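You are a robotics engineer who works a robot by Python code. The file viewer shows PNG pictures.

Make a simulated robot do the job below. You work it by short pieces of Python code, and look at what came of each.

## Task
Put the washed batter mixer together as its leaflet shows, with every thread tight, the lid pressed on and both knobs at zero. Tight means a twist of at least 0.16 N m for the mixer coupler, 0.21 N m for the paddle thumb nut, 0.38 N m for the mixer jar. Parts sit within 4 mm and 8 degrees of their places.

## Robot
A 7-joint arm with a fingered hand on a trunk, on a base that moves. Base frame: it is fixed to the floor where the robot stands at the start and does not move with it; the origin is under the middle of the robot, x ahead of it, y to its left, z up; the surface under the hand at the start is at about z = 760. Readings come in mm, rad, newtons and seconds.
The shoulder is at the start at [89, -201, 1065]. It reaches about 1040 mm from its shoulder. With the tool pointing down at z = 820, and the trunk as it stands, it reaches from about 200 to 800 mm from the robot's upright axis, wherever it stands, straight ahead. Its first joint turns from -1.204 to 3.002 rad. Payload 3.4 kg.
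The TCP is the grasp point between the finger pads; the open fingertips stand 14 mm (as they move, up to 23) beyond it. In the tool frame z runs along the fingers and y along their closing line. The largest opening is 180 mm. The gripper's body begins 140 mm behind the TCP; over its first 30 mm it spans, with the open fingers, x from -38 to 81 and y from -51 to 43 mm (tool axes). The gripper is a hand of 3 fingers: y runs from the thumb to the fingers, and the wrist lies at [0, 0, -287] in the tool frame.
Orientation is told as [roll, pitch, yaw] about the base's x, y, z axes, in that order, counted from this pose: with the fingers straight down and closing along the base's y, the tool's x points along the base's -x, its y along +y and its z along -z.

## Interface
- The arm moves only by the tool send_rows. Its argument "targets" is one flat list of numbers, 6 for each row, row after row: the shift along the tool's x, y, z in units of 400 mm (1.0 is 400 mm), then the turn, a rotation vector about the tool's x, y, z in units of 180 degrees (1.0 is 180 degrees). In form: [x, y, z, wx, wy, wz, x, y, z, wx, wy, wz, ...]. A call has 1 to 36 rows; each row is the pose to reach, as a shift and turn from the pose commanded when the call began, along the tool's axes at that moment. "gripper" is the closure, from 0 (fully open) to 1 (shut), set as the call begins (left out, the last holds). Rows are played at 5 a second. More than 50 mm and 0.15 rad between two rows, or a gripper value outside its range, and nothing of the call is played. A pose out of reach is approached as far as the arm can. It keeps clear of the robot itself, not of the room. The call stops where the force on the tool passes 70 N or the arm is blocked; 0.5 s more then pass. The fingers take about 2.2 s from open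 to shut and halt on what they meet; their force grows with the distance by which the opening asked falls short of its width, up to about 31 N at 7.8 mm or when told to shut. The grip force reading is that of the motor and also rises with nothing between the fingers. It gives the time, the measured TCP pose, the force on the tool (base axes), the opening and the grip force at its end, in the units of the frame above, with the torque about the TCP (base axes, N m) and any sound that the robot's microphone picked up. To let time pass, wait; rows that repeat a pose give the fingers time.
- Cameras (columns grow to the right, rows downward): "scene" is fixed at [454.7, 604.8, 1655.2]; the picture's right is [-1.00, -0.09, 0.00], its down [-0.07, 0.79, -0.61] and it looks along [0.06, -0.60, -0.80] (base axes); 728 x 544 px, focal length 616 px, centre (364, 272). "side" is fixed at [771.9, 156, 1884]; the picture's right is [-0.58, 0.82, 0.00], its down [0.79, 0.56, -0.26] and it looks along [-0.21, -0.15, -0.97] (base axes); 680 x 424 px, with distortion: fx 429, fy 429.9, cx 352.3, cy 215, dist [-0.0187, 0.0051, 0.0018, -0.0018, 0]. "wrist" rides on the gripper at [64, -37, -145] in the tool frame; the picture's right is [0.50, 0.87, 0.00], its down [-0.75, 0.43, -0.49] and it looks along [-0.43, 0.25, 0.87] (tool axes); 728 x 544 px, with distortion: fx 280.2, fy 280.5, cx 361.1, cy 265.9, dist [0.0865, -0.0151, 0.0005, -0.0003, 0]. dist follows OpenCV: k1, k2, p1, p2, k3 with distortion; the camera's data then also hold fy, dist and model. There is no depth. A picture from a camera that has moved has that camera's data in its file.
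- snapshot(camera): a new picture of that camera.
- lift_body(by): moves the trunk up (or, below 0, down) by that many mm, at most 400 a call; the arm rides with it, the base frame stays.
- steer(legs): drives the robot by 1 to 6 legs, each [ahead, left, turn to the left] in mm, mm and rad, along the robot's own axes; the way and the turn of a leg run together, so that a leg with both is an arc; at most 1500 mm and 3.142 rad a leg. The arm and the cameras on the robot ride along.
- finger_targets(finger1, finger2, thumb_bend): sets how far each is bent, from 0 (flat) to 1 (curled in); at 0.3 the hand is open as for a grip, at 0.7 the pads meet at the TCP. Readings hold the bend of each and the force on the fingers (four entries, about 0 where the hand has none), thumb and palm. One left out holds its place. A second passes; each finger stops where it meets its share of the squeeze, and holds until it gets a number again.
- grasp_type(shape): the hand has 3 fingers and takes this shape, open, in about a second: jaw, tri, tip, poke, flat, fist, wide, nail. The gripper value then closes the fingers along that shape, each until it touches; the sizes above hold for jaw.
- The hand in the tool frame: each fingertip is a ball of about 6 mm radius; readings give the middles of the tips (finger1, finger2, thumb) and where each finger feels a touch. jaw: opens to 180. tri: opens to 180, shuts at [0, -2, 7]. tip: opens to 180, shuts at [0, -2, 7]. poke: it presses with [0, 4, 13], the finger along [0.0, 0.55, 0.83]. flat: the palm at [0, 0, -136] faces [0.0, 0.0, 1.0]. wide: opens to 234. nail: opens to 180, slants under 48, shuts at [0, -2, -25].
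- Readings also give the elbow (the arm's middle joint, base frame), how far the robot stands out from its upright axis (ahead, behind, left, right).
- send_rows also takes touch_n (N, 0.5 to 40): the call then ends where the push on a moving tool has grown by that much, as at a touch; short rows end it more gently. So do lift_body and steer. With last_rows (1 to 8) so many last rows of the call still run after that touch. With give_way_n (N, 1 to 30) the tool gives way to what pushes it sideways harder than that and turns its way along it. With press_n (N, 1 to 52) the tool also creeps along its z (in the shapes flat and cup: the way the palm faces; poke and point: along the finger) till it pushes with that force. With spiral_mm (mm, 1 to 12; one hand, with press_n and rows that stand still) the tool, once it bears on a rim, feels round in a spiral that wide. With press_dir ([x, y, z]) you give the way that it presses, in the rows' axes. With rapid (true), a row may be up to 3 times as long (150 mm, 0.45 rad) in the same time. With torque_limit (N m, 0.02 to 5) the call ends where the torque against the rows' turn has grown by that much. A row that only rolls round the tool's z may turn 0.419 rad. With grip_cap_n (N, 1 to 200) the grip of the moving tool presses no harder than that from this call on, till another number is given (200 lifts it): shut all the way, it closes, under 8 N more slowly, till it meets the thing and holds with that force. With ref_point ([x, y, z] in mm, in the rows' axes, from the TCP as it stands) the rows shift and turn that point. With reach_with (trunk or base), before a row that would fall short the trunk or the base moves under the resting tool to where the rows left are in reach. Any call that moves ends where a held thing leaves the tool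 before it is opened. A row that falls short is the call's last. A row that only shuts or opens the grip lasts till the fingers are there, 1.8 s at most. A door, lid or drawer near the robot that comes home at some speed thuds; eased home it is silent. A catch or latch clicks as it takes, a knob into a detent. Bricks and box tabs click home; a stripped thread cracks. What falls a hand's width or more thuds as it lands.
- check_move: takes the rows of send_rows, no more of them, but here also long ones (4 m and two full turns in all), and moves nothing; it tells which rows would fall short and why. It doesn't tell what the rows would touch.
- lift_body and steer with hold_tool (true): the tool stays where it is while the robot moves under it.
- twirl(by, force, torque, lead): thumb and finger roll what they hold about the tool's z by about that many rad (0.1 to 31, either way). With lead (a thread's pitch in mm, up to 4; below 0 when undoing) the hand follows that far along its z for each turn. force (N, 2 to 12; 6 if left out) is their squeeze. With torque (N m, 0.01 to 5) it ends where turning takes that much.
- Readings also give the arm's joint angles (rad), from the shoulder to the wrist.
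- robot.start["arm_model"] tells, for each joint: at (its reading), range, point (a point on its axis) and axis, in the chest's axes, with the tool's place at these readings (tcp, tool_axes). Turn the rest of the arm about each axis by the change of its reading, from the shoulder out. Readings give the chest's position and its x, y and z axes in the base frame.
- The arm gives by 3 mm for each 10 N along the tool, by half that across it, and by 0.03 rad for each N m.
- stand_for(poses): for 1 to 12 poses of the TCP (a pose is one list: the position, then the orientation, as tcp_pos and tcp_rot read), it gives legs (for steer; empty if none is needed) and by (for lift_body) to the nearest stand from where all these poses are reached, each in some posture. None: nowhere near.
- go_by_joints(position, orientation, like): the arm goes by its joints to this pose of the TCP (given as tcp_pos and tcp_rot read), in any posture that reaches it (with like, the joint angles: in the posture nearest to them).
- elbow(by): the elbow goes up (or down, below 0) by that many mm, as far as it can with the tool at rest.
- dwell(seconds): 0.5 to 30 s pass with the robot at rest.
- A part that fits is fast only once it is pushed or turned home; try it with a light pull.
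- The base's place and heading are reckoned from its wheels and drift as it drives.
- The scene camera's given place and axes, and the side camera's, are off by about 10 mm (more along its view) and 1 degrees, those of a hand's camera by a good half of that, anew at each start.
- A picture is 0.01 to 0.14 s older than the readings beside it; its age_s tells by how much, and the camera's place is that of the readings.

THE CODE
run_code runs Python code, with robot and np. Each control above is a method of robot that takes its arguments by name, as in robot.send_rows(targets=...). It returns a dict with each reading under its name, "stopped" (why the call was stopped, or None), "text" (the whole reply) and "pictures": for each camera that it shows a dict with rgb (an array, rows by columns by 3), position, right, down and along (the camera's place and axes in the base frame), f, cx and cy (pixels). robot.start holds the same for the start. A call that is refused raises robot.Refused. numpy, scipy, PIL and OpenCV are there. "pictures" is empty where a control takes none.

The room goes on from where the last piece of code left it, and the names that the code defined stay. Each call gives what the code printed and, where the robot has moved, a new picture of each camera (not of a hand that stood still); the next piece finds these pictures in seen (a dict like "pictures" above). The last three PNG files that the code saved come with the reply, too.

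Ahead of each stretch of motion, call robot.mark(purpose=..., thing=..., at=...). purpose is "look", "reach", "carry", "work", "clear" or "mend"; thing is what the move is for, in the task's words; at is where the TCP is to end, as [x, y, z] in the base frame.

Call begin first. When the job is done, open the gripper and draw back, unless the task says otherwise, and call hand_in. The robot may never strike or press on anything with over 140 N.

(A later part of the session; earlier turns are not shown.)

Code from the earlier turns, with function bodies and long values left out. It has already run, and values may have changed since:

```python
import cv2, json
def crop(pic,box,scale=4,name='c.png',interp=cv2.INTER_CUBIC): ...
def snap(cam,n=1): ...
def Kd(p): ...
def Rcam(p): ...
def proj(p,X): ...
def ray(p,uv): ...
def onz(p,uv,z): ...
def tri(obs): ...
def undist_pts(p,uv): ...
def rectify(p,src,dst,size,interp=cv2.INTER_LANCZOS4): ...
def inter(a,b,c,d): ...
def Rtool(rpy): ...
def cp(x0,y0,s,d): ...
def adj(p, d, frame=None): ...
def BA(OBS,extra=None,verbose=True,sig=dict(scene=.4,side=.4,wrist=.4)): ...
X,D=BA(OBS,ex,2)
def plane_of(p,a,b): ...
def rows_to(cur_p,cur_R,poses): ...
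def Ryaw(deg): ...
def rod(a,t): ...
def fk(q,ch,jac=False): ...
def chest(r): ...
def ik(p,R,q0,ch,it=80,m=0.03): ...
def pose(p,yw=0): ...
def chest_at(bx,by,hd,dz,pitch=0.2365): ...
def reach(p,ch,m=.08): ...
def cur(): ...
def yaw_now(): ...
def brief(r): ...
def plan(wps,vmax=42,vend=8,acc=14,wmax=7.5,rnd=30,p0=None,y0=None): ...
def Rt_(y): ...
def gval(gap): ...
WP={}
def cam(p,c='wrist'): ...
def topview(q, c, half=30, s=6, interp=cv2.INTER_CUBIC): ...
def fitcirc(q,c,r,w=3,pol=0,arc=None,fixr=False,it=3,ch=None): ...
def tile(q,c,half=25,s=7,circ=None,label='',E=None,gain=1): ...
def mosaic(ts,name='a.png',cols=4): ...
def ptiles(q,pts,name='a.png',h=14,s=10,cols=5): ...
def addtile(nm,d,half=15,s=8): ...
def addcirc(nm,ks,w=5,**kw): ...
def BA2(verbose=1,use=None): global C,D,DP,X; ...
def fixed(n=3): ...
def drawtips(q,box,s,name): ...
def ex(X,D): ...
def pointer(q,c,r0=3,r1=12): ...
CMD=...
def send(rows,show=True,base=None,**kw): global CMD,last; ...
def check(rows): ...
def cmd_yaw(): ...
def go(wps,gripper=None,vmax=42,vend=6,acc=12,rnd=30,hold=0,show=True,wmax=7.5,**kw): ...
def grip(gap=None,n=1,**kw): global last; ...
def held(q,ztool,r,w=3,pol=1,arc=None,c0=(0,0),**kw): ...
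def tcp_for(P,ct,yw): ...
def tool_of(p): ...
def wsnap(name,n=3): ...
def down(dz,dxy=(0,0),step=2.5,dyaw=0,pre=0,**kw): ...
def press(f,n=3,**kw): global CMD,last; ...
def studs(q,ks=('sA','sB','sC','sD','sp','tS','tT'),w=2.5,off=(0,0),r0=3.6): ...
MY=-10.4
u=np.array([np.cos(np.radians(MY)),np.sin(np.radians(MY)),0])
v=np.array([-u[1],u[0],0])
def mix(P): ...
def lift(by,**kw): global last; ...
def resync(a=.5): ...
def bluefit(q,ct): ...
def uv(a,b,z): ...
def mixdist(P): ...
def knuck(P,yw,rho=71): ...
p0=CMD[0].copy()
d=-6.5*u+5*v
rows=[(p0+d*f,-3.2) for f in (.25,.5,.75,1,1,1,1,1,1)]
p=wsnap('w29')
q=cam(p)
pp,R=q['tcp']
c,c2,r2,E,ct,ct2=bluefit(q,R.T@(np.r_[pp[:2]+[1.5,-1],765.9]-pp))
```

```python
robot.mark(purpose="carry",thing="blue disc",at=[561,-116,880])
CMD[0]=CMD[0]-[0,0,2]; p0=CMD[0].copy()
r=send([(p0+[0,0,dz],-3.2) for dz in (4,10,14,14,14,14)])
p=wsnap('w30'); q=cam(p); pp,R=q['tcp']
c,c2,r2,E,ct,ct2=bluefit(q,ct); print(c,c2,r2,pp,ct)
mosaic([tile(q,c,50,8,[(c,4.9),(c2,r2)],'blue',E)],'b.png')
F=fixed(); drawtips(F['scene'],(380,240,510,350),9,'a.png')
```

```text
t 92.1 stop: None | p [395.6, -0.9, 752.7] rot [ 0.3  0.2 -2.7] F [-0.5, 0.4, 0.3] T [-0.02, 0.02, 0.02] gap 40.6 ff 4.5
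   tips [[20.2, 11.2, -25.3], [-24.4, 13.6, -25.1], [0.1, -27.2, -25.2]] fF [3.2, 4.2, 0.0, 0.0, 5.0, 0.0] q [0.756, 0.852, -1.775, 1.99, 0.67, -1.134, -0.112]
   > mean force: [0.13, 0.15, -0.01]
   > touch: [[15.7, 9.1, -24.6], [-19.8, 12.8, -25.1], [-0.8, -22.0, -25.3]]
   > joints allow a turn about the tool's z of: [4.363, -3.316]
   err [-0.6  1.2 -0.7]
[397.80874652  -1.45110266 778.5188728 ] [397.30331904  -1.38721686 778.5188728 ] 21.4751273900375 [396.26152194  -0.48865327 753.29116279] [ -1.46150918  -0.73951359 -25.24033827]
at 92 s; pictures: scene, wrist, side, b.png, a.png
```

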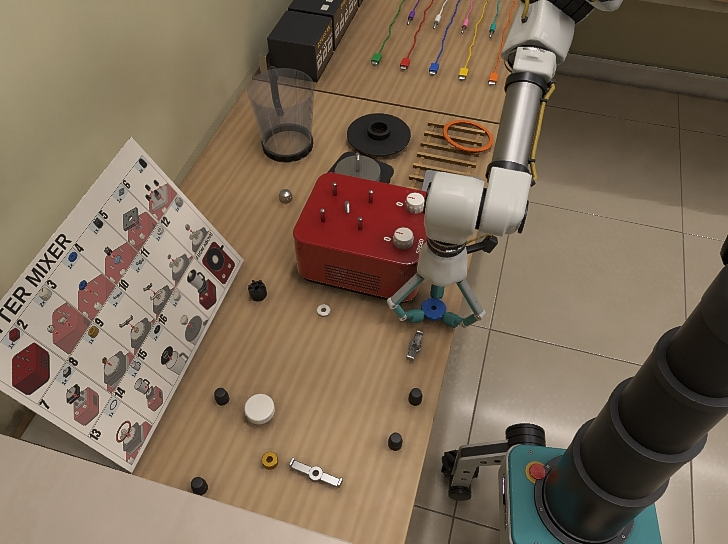

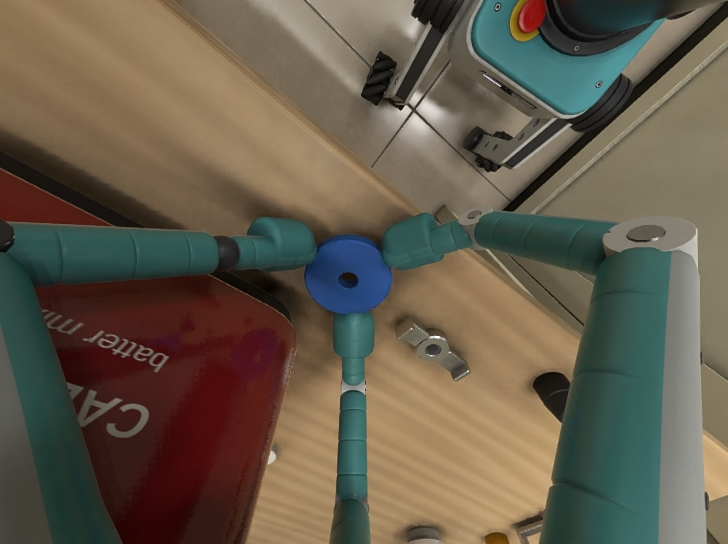

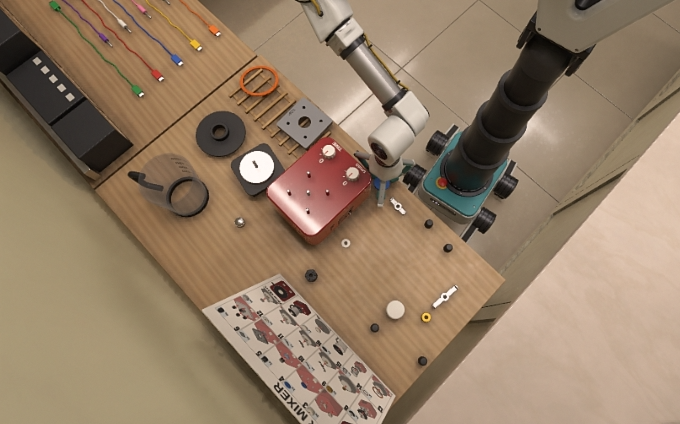

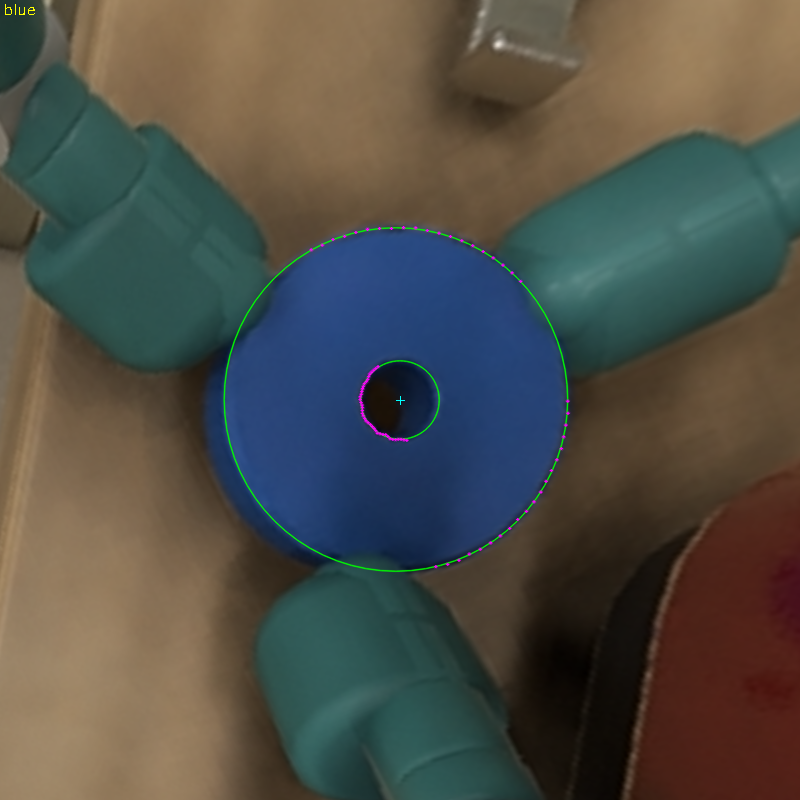

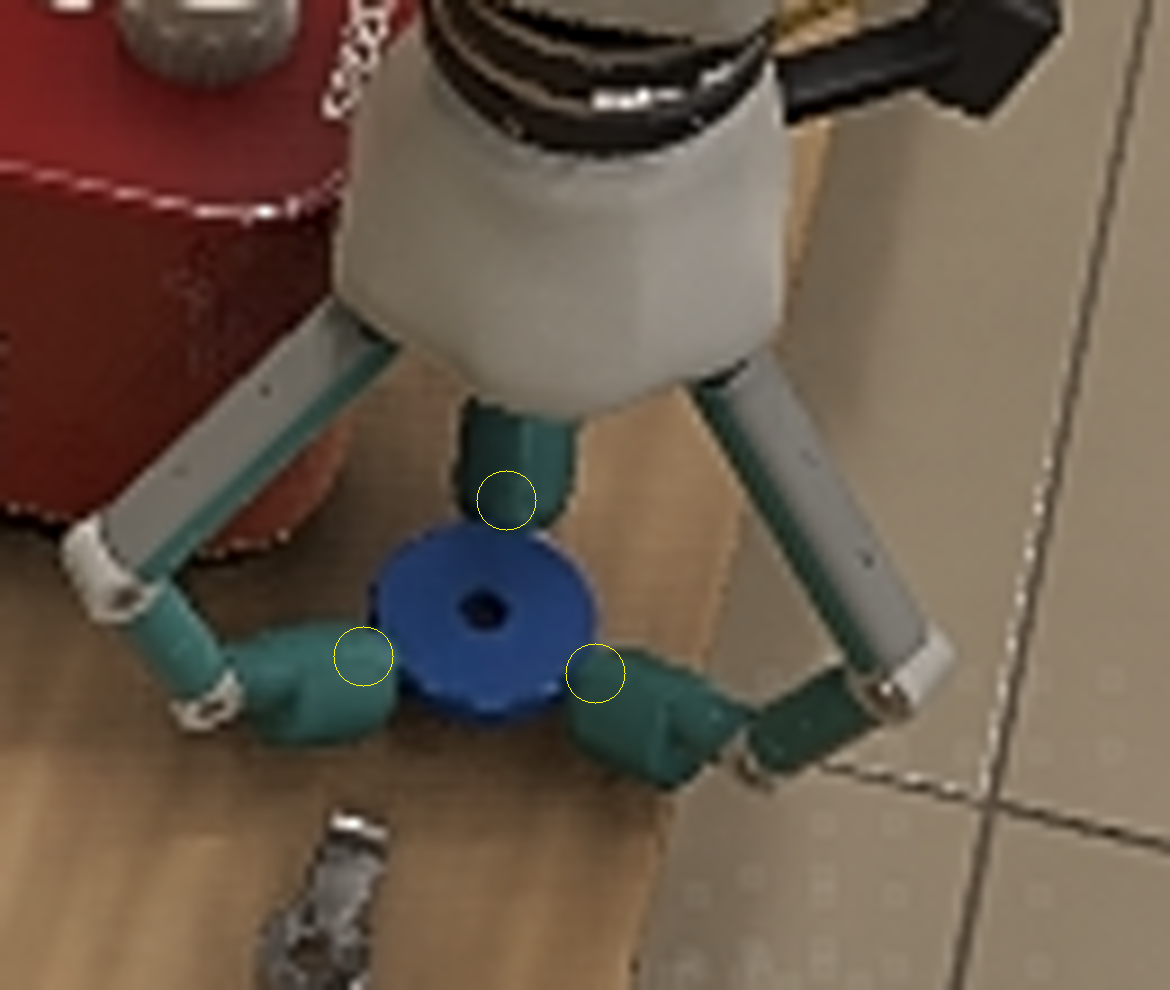

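```python
resync(1); ct=(ct+ct2)/2; t=tcp_for([*X['sp'][:2],896],ct,MY); p0=CMD[0].copy()
r=go([((p0[0],p0[1],912),-3),((t[0],t[1],912),MY),(t,MY)],rnd=22,vend=3,acc=8,vmax=30,hold=1)
p=wsnap('w31'); q=cam(p)
c,c2,r2,E,ct,ct2=bluefit(q,ct); print(c,c2,r2,ct,ct2,q['tcp'][0])
mosaic([tile(q,c,30,10,[(c,4.9),(c2,r2)],'after',E)],'a.png')
o,ts2=studs(q,('sA','sB','sC','sD','sp')); print(o); mosaic(ts2,'b.png',5)
```

```text
t 95.9 stop: None | p [561.8, -116.0, 897.3] rot [  0.1  -0.3 -10.5] F [-0.7, 0.7, -0.4] T [0.02, 0.02, 0.0] gap 40.6 ff 5.4
   tips [[20.2, 11.2, -25.3], [-24.4, 13.6, -25.1], [0.1, -27.2, -25.2]] fF [3.1, 4.2, 0.0, 0.0, 4.8, 0.0] q [1.065, 0.988, -1.566, 1.874, 1.159, -1.265, -0.431]
   > touch: [[16.1, 8.6, -24.3], [-20.7, 12.4, -24.6], [-1.4, -22.0, -24.7]]
   > joints allow a turn about the tool's z of: [3.491, -2.618]
   err [ 1.6 -1.1  1.3]
[ 562.75199785 -116.1487934   923.42057097] [ 562.36693374 -116.20182133  923.42057097] 21.559268531114608 [ -1.38752987  -0.67411735 -25.23840871] [ -1.01888302  -0.7973438  -25.23944374] [ 561.58296114 -115.24668299  898.17821574]
{'sA': array([2.27, 0.66]), 'sB': array([1.41, 0.87]), 'sC': array([2.55, 1.45]), 'sD': array([5.4 , 5.02]), 'sp': array([8.2 , 1.29])}
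at 96 s; pictures: scene, wrist, side, a.png, b.png
```

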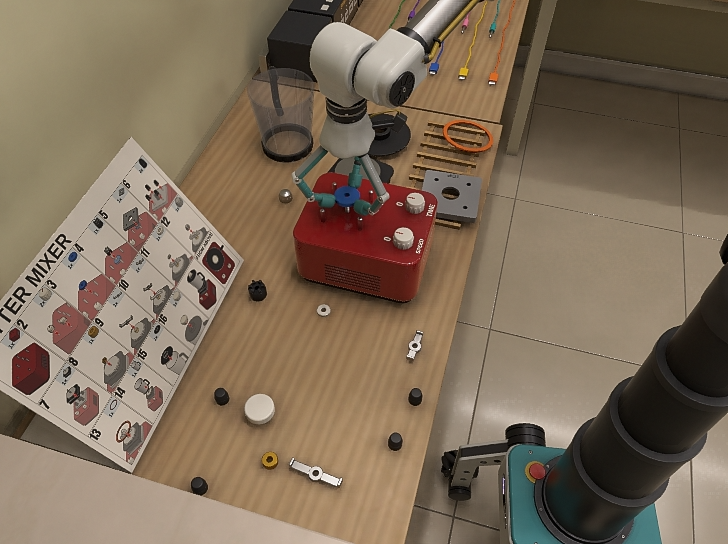

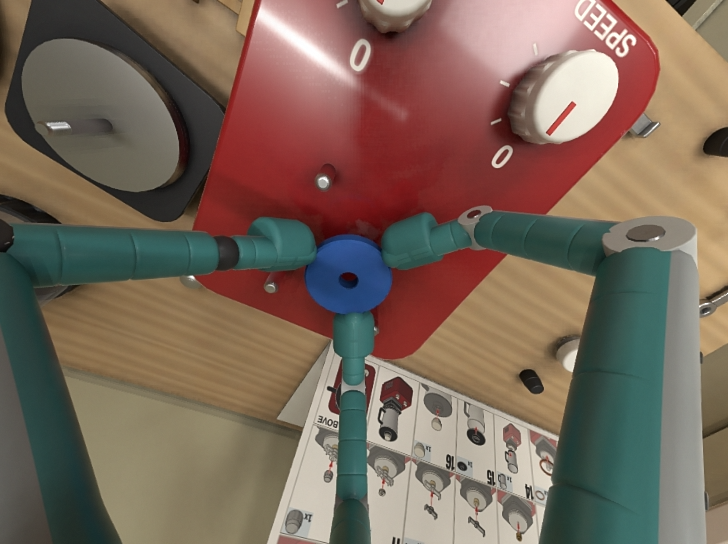

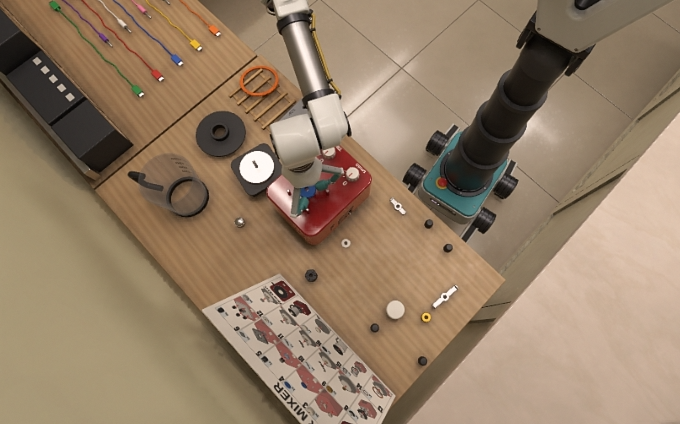

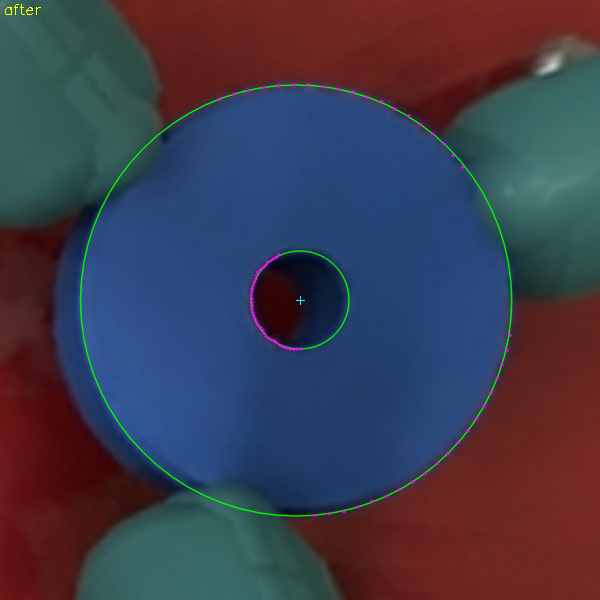

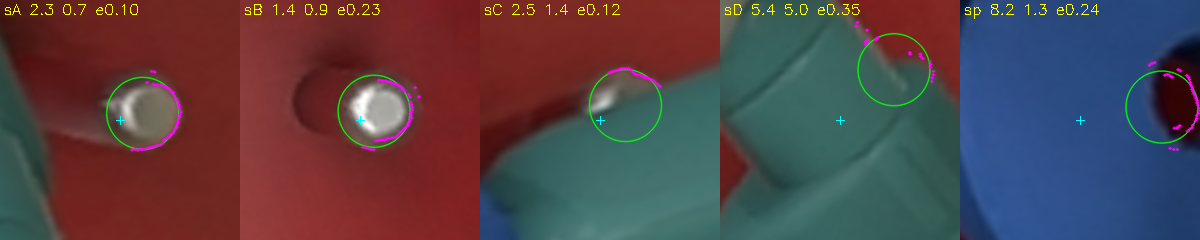

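```python
def zero(q,k,off=(0,0)):
    c=X[k]+[off[0],off[1],0]
    for it in range(3):
        im=topview(q,c,9,8)[...,1].astype(float); g=(np.arange(144)+.5)/8-9; xx,yy=np.meshgrid(g,-g)
        m=np.hypot(xx,yy)<8; bg=np.percentile(im[m],30); w=np.clip((im-bg)/(np.percentile(im[m],97)-bg)-.3,0,.5)*m
        c=c+[(w*xx).sum()/w.sum(),(w*yy).sum()/w.sum(),0]
    return c
for n in ('w1','w2','w31'):
    q=cam(WP[n])
    for k in ('zS','zT'):
        uu=proj(q,X[k])[0]
        if uu[1]>10: print(n,k,np.round(zero(q,k)-X[k],2))
c1,r1,E1,e1=fitcirc(q,X['kS'],14.8,w=4,pol=1); print('kS',c1-X['kS'],r1,pointer(q,c1))
mosaic([tile(q,X['kS'],24,8,[(c1,r1)],'kS',E1),tile(q,X['zS'],12,16),tile(q,X['zT'],12,16)],'a.png')
```

```text
w1 zS [ 0.53 -0.5   0.  ]
w1 zT [ 0.57 -0.61  0.  ]
w2 zS [-0.24  0.12  0.  ]
w31 zS [2.5  0.99 0.  ]
w31 zT [3.6  0.45 0.  ]
kS [2.27144665 1.26818054 0.        ] 14.946716969744152 -4.904948775256984
at 96 s; pictures: a.png
```

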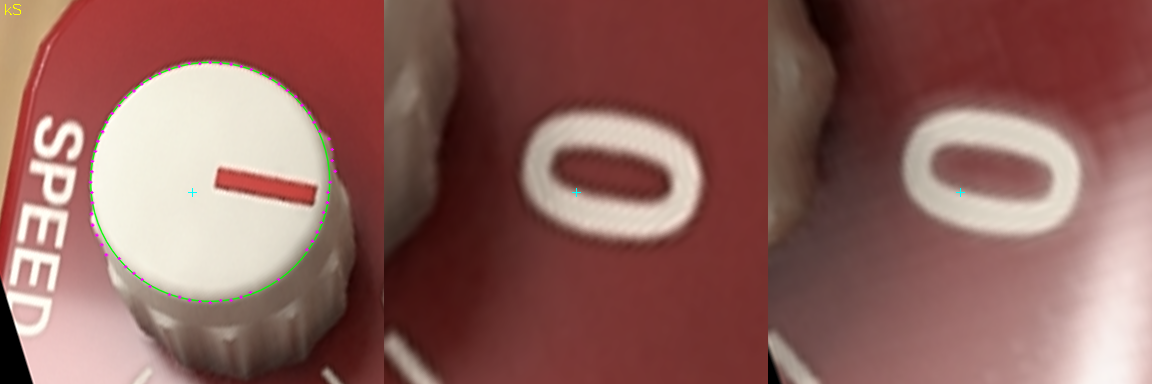

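```python
def zero(q,k,off=(0,0)):
    # matched filter: an elliptical ring
    c=X[k]+[off[0],off[1],0]; s=8
    im=topview(q,c,12,s)[...,1].astype(np.float32); im=im-cv2.GaussianBlur(im,(0,0),2.5*s)
    g=(np.arange(14*s)+.5)/s-7; xx,yy=np.meshgrid(g,-g); a=xx*u[0]+yy*u[1]; b=xx*v[0]+yy*v[1]
    ring=((np.abs(a/5.6)**2.6+np.abs(b/3.85)**2.6<1)&(np.abs(a/3.8)**2.6+np.abs(b/1.5)**2.6>1)).astype(np.float32)
    m=cv2.matchTemplate(im,cv2.GaussianBlur(ring,(0,0),2),cv2.TM_CCOEFF_NORMED); j,i=np.unravel_index(m.argmax(),m.shape)
    return c+[(i-5*s)/s,-(j-5*s)/s,0],float(m.max())
def reg(q,show=True):
    out=[]
    for k in ('zS','zT'):
        uu=proj(q,X[k])[0]
        if 12<uu[1]<530 and 12<uu[0]<715:
            c,m=zero(q,k)
            if m>.55: out.append(c[:2]-X[k][:2])
            if show: print('  ',k,np.round(c[:2]-X[k][:2],2),round(m,2))
    return np.mean(out,0) if out else None
for n in ('w1','w2','w31'): print(n,reg(cam(WP[n])))
r=down(9.5,(.8,1.5),step=2.4,pre=2)
p=wsnap('w32'); q=cam(p); off=reg(q)
c,c2,r2,E,ct,ct2=bluefit(q,ct); SP=np.array([561.15,-115.75]); print(c,c2,r2,q['tcp'][0],'need',SP+off-(c+c2)[:2]/2)
mosaic([tile(q,c,30,10,[(c,4.9),(c2,r2)],'after',E)],'a.png')
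```

```text
zS [ 0.62 -0.5 ] 0.94
   zT [ 0.5 -0.5] 0.94
w1 [ 0.5625 -0.5   ]
   zS [-0.25  0.12] 0.95
w2 [-0.25   0.125]
   zS [2.25 1.  ] 0.93
   zT [2.   1.25] 0.95
w31 [2.125 1.125]
t 97.3 stop: None | p [562.0, -113.1, 886.5] rot [  0.1  -0.3 -10.5] F [1.4, -0.1, -0.3] T [0.0, -0.02, -0.01] gap 40.4 ff 5.0
   tips [[21.4, 10.7, -24.6], [-24.4, 13.6, -25.1], [0.7, -25.6, -25.5]] fF [2.6, 4.1, 0.0, 0.0, 5.2, 0.1] q [1.051, 0.976, -1.571, 1.855, 1.147, -1.25, -0.431]
   > touch: [[17.6, 8.8, -25.0], [-21.4, 12.1, -25.2], [-1.2, -22.2, -24.3]]
   > joints allow a turn about the tool's z of: [3.491, -2.618]
   err [1.  0.3 0. ]
   zS [1.62 1.38] 0.93
   zT [1.5 2. ] 0.94
[ 562.64789964 -113.5935452   912.78188037] [ 562.12210358 -113.75265435  912.78188037] 21.479220231794418 [ 561.7155017  -112.85430868  887.53691319] need [ 0.32749839 -0.38940022]
at 97 s; pictures: scene, wrist, side, a.png
```

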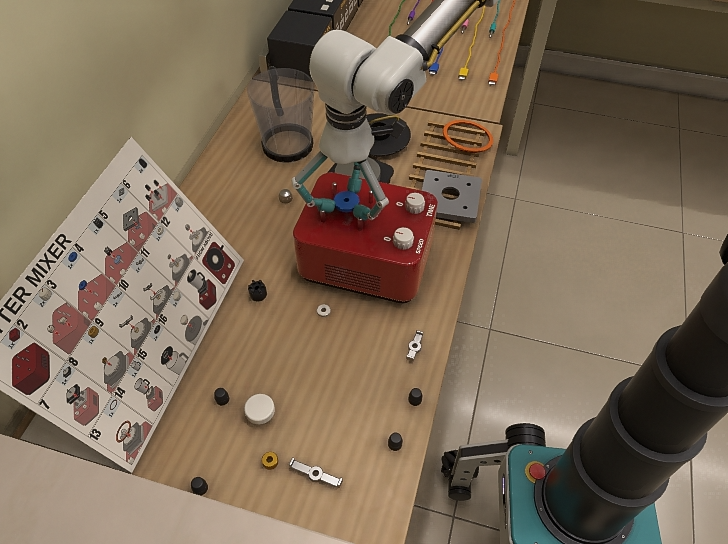

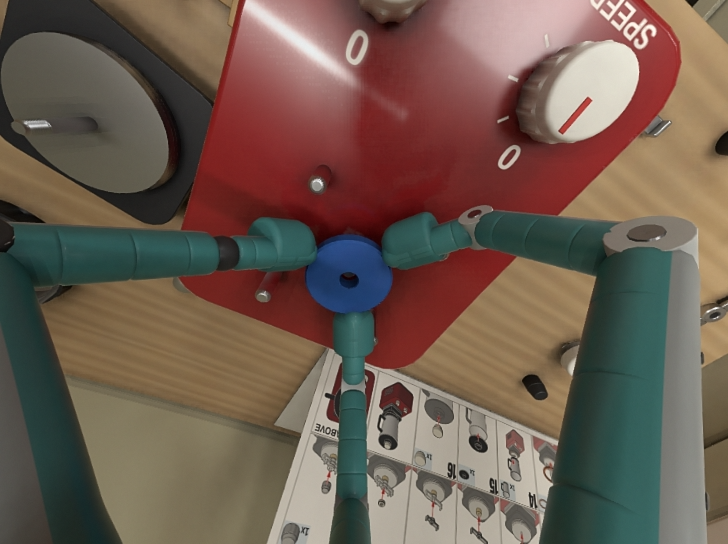

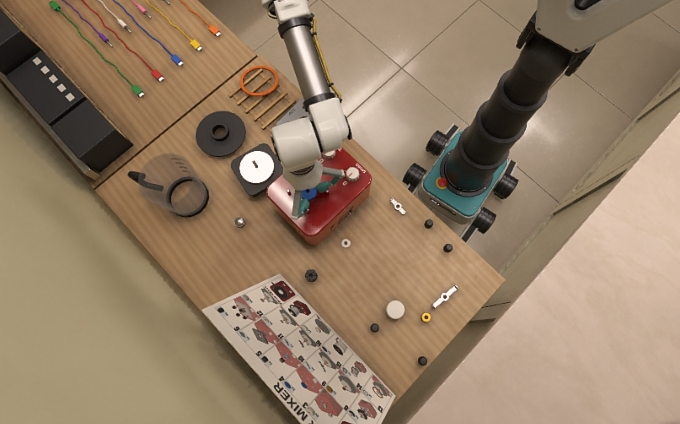

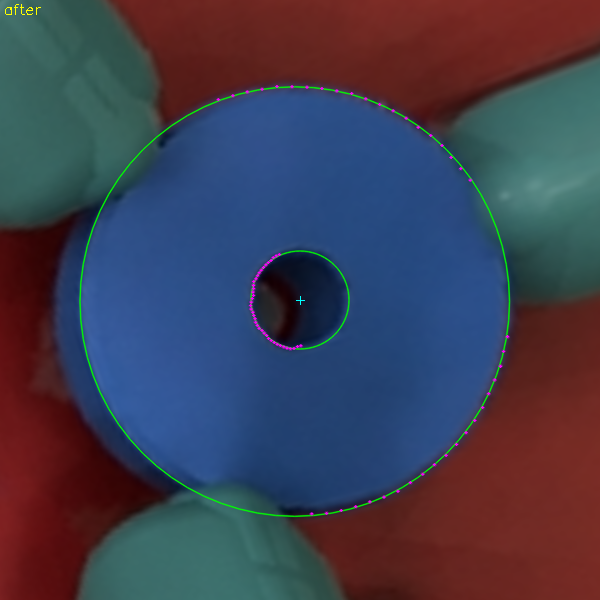

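```python
r=down(21,(.3,-.3),step=2.1,pre=1,touch_n=2.5)
p=wsnap('w33'); q=cam(p); off=reg(q)
c,c2,r2,E,ct,ct2=bluefit(q,ct); print(c,c2,r2,q['tcp'][0])
mosaic([tile(q,c,30,10,[(c,4.9),(c2,r2)],'after',E)],'a.png')
```

```text
t 99.7 stop: None | p [561.7, -114.5, 865.8] rot [  0.1  -0.3 -10.5] F [-0.1, -0.2, 0.0] T [0.02, -0.01, -0.02] gap 40.8 ff 5.0
   tips [[20.6, 12.0, -25.6], [-24.4, 13.6, -25.1], [0.6, -25.4, -25.4]] fF [2.8, 4.6, 0.0, 0.0, 5.1, 0.0] q [1.023, 0.956, -1.578, 1.815, 1.126, -1.218, -0.442]
   > touch: [[16.6, 9.3, -25.6], [-19.9, 11.7, -24.7], [-0.6, -22.0, -26.3]]
   > joints allow a turn about the tool's z of: [4.887, -2.618]
   err [ 0.4 -0.8  0.3]
   zS [ 1.75 -1.88] 0.91
   zT [1.88 0.5 ] 0.91
[ 562.30446085 -116.13680033  890.11277153] [ 562.64896113 -116.30427085  890.11277153] 21.57864117885574 [ 562.00325025 -115.64300458  864.86817478]
at 100 s; pictures: scene, wrist, side, a.png
```

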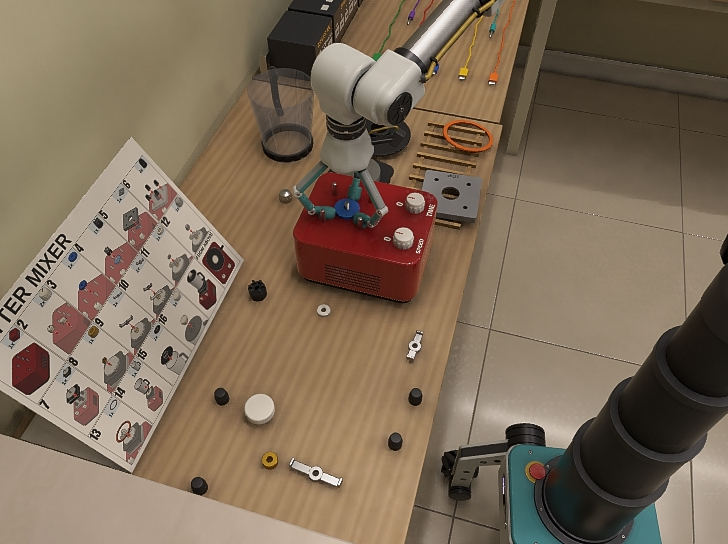

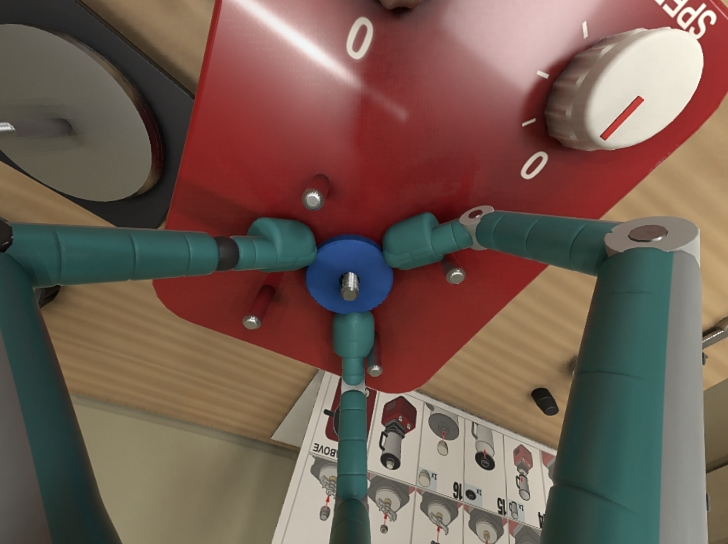

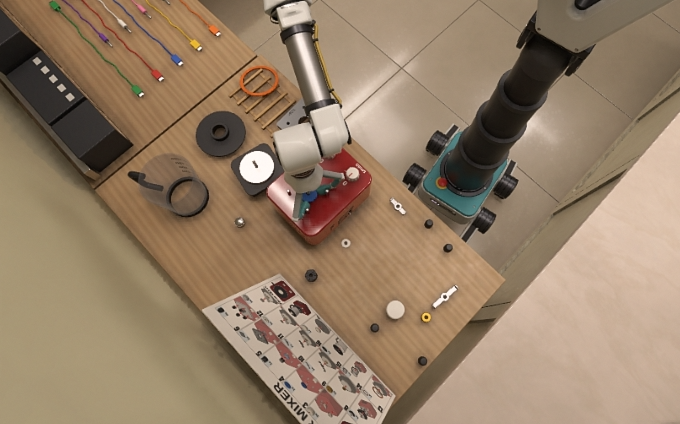

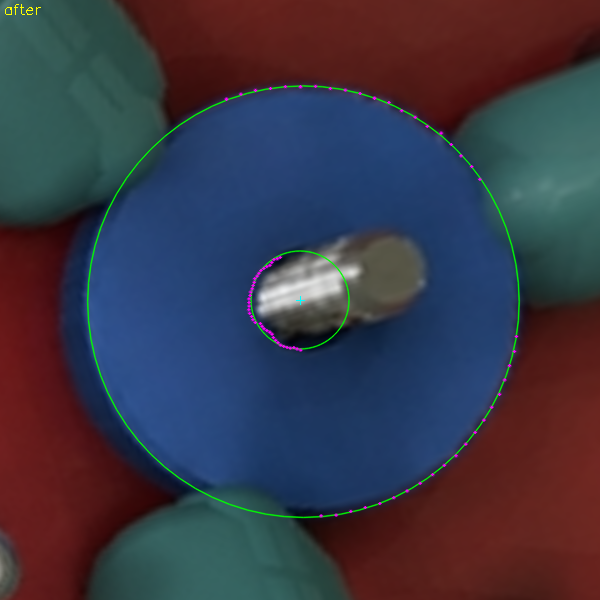

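```python
robot.mark(purpose="clear",thing="blue disc",at=[561,-115,945])
r=grip(46.5,grip_cap_n=200)
resync(.5); p0=CMD[0].copy()
r=go([(p0+[0,0,50],MY),((575,-105,950),0)],rnd=15,acc=9)
robot.mark(purpose="reach",thing="mixer coupler",at=[713,-11.5,778])
r=robot.grasp_type(shape='tip'); last=r; brief(r)
r=lift(-170); print(r['chest axes'])
p=wsnap('w34'); q=cam(p); off=reg(q)
c,rr,E,e=fitcirc(q,np.r_[SP+off,891],21.5,w=3,ch=(-1,0,1),arc=(-60,100)); print(c,rr)
mosaic([tile(q,c,40,8,[(c,rr)],'disc',E),tile(q,X['coup'],30,10,None,'coup',gain=2.5)],'a.png')
```

```text
t 100.9 stop: None | p [561.7, -114.6, 866.1] rot [  0.1  -0.4 -10.5] F [-0.9, 0.7, 1.0] T [0.02, -0.03, -0.01] gap 44.4 ff 0.1
   tips [[23.3, 12.7, -25.6], [-26.1, 14.8, -24.5], [-0.8, -28.2, -26.4]] fF [0.0, 1.1, 0.0, 0.1, 0.0, 0.1] q [1.023, 0.956, -1.578, 1.815, 1.126, -1.218, -0.442]
   > mean force: [-0.33, 0.57, 0.44]
   > touch: [-, [-22.3, 13.7, -18.1], -]
   > joints allow a turn about the tool's z of: [4.887, -2.618]
t 102.9 stop: None | p [575.6, -104.5, 949.3] rot [0.1 0.4 0. ] F [-0.3, -0.3, -0.3] T [-0.02, 0.01, -0.01] gap 46.1 ff 0.2
   tips [[26.1, 14.6, -24.5], [-26.1, 14.8, -24.5], [0.4, -29.1, -25.2]] fF [0.1, 0.0, 0.0, 0.1, 0.0, 0.0] q [1.159, 0.983, -1.541, 1.902, 1.251, -1.36, -0.616]
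   > joints allow a turn about the tool's z of: [3.665, -2.443]
   err [ 0.6  0.5 -0.7]
t 103.8 stop: None | p [575.5, -104.5, 949.2] rot [0.1 0.4 0. ] F [-0.1, 0.4, -0.3] T [-0.01, -0.03, 0.0] gap 179.3 ff 0.1
   tips [[83.4, 48.4, 6.9], [-83.3, 48.0, 8.0], [0.2, -94.7, 7.5]] fF [0.0, 0.0, 0.0, 0.0, 0.0, 0.1] q [1.159, 0.983, -1.541, 1.902, 1.251, -1.36, -0.614]
t 106.7 stop: None | p [577.0, -105.4, 949.4] rot [0.1 0.3 0. ] F [0.7, 0.1, -0.4] T [0.02, 0.01, -0.01] gap 179.7 ff 0.1
   tips [[83.1, 49.5, 6.4], [-82.6, 49.5, 7.4], [-0.4, -95.5, 8.0]] fF [0.0, 0.0, 0.0, 0.0, 0.0, 0.0] q [1.424, 1.059, -1.388, 2.061, 1.51, -1.642, -0.576]
[67.5, 170.8, 1252.0] [-357.0, 185.0]
[[0.9994, 0.0027, -0.0343], [-0.0025, 1.0, 0.0051], [0.0344, -0.005, 0.9994]]
   zS [2.25 0.88] 0.91
   zT [2.12 1.38] 0.95
[ 563.39464363 -115.07142249  891.        ] 21.745642914527313
at 107 s; pictures: scene, wrist, side, a.png
```

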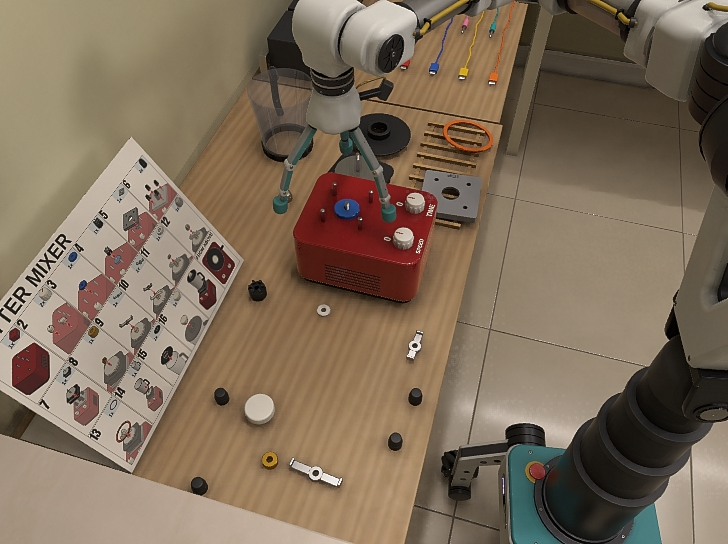

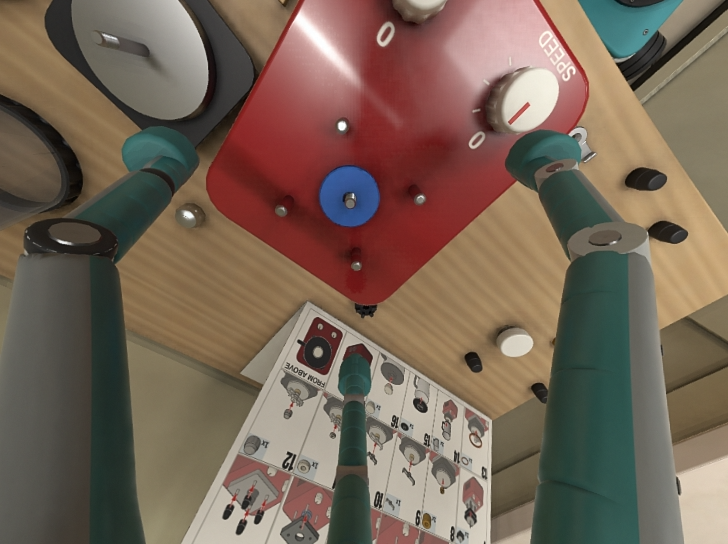

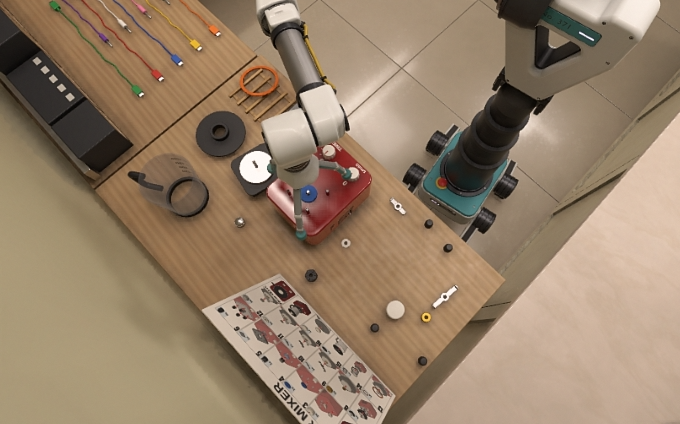

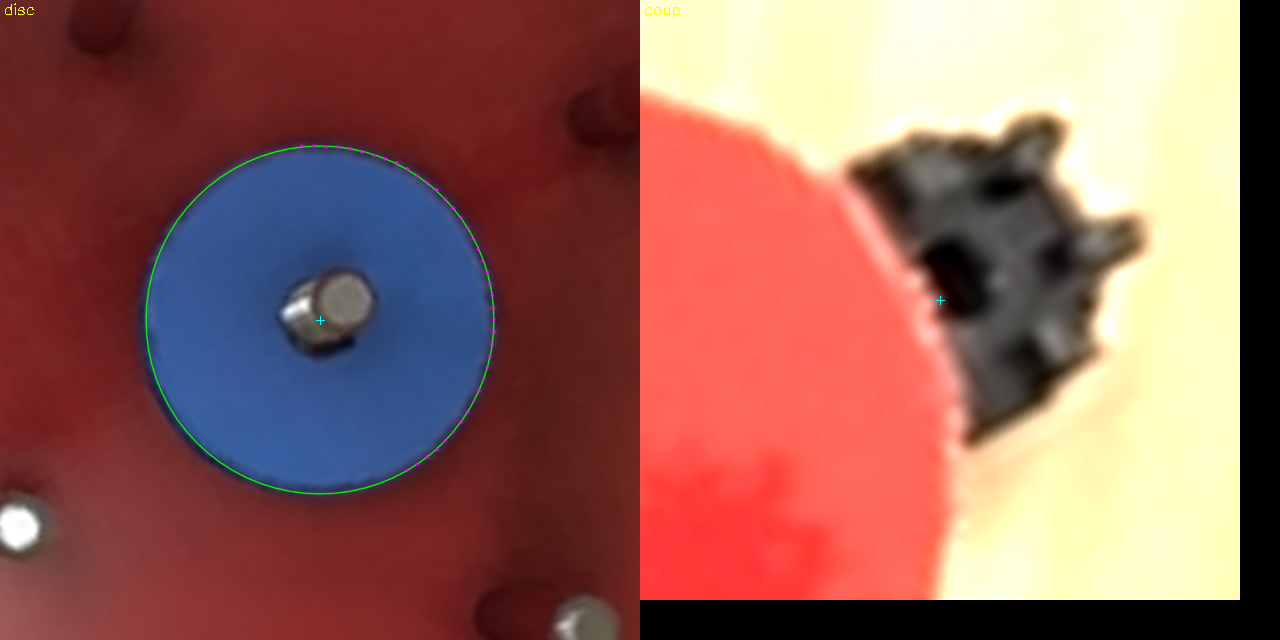

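```python
resync(.5)
r=go([((714,-10,945),50),((714,-10,820),70)],gripper=gval(44),vmax=30,rnd=50,vend=4,hold=1)
p=wsnap('w35'); q=cam(p); print(q['tcp'][0])
mosaic([tile(q,X['coup'],30,12,None,'coup',gain=3),tile(q,np.r_[X['coup'][:2],760],30,12,None,'table',gain=2)],'a.png')
```

```text
t 110.0 stop: None | p [714.3, -10.5, 818.2] rot [ 0.   0.3 69.9] F [0.4, -0.5, -0.3] T [-0.02, 0.0, -0.03] gap 43.6 ff 0.0
   tips [[23.6, 14.0, 7.5], [-23.9, 14.5, 7.1], [0.5, -27.9, 7.2]] fF [0.1, 0.0, 0.1, 0.0, 0.1, 0.1] q [1.318, 0.592, -1.51, 1.452, 1.342, -1.449, -1.922]
   > joints allow a turn about the tool's z of: [5.061, -1.047]
   err [ 0.3 -0.5 -1.8]
[716.09547287 -10.03881229 818.1378327 ]
at 110 s; pictures: scene, wrist, side, a.png
```

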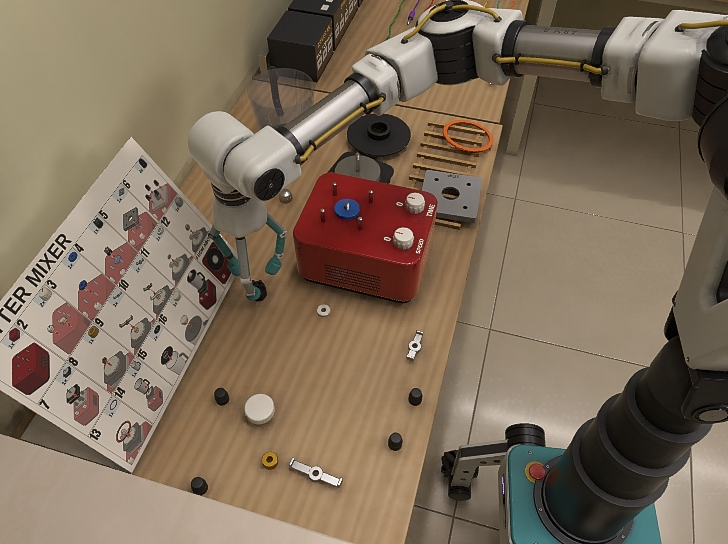

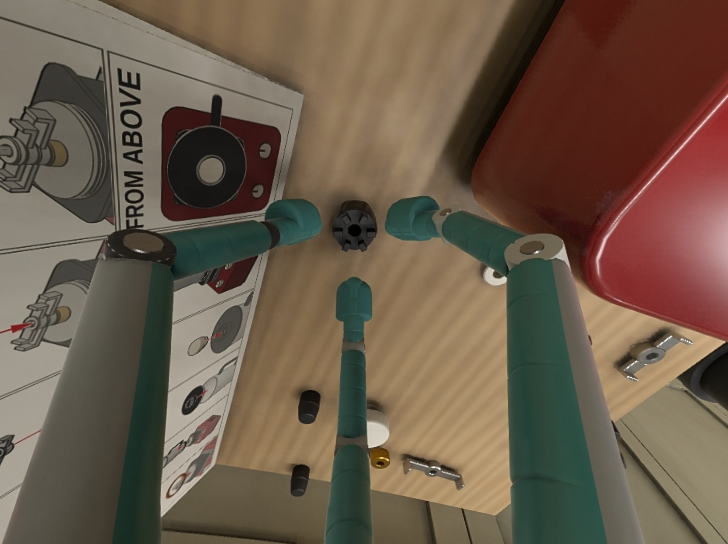

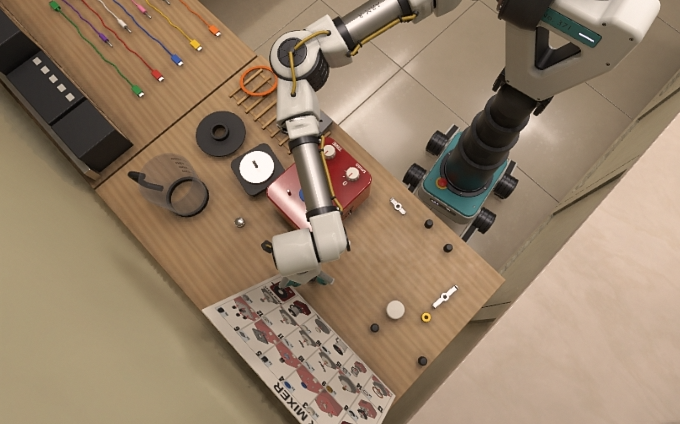

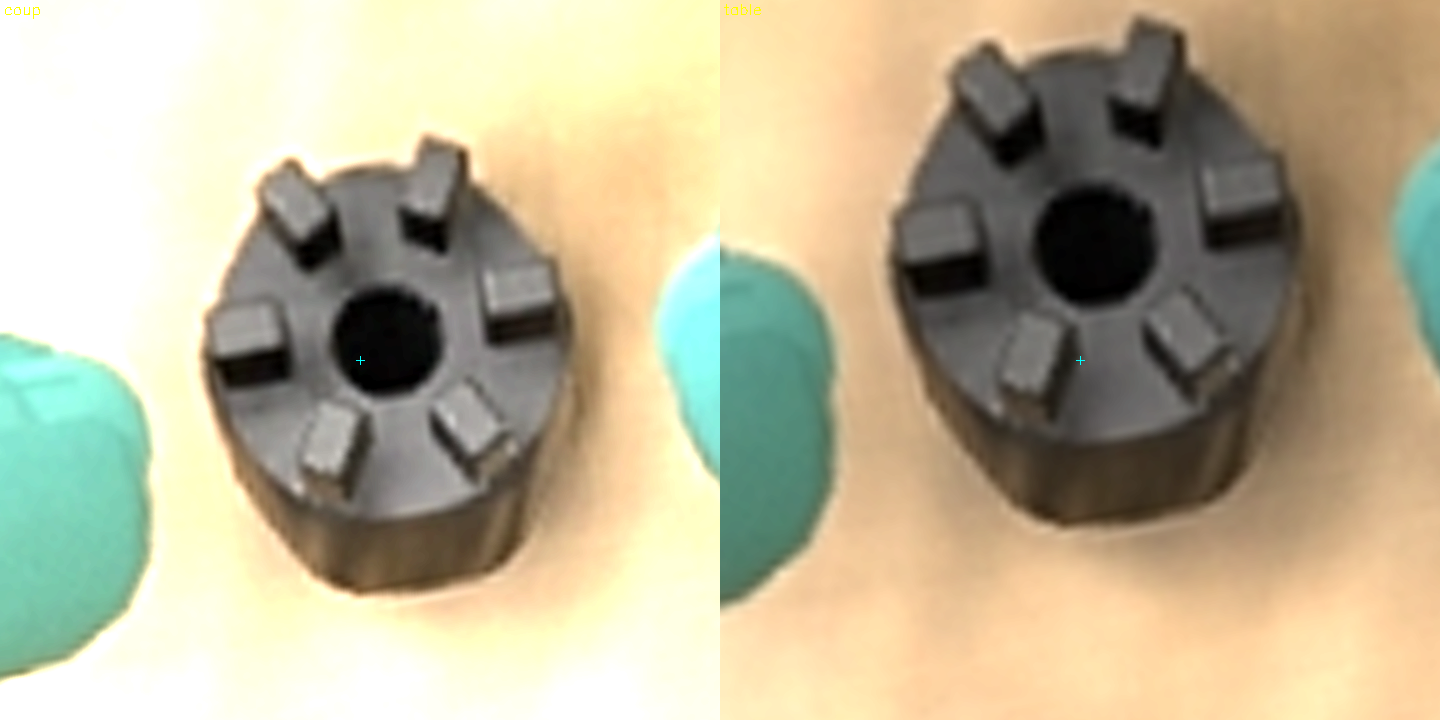

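```python
crop(WP['w35'],(0,50,310,400),4,'c.png')
resync(1); p0=CMD[0].copy()+[-.9,.1,0]
r=go([((p0[0],p0[1],803),67.5),((p0[0],p0[1],778.5),67.5)],vmax=12,vend=3,acc=6,rnd=8)
r=grip(n=3,grip_cap_n=25)
p=wsnap('w36'); q=cam(p); pp,R=q['tcp']
c,rr,E,e=fitcirc(q,np.r_[pp[:2],780],4.7,w=3,pol=-1); ct=R.T@(c-pp); print(c,rr,e,ct)
mosaic([tile(q,c,30,12,[(c,rr)],'coup',E,gain=3)],'a.png')
```

```text
t 111.3 stop: None | p [711.9, -9.8, 778.7] rot [ 0.3  0.1 67.6] F [-0.3, 0.2, 1.0] T [0.04, 0.01, 0.01] gap 43.6 ff 0.1
   tips [[23.6, 14.0, 7.5], [-23.9, 14.5, 7.1], [0.5, -27.9, 7.2]] fF [0.0, 0.0, 0.1, 0.0, 0.0, 0.0] q [1.285, 0.576, -1.548, 1.414, 1.326, -1.384, -1.89]
   > joints allow a turn about the tool's z of: [5.934, -1.047]
   err [-1.5  0.6  0.2]
t 112.7 stop: None | p [711.9, -9.7, 778.6] rot [ 0.2 -0.1 67.6] F [0.0, -0.8, -0.7] T [-0.01, 0.0, 0.01] gap 27.8 ff 17.4
   tips [[14.9, 9.4, 7.2], [-18.8, 10.9, 7.2], [0.1, -17.5, 6.1]] fF [16.3, 17.2, 0.0, 0.0, 18.2, 0.1] q [1.285, 0.576, -1.548, 1.414, 1.326, -1.384, -1.89]
   > mean force: [0.16, 0.39, 0.08]
   > touch: [[12.3, 8.4, 7.1], [-15.1, 8.9, 7.0], [0.3, -15.2, 6.7]]
   > joints allow a turn about the tool's z of: [5.934, -1.047]
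[711.01359025  -8.15774573 780.        ] 4.589231124019374 0.0969636041343449 [-1.21131038  1.43571307 -1.74359747]
at 113 s; pictures: scene, wrist, side, c.png, a.png
```

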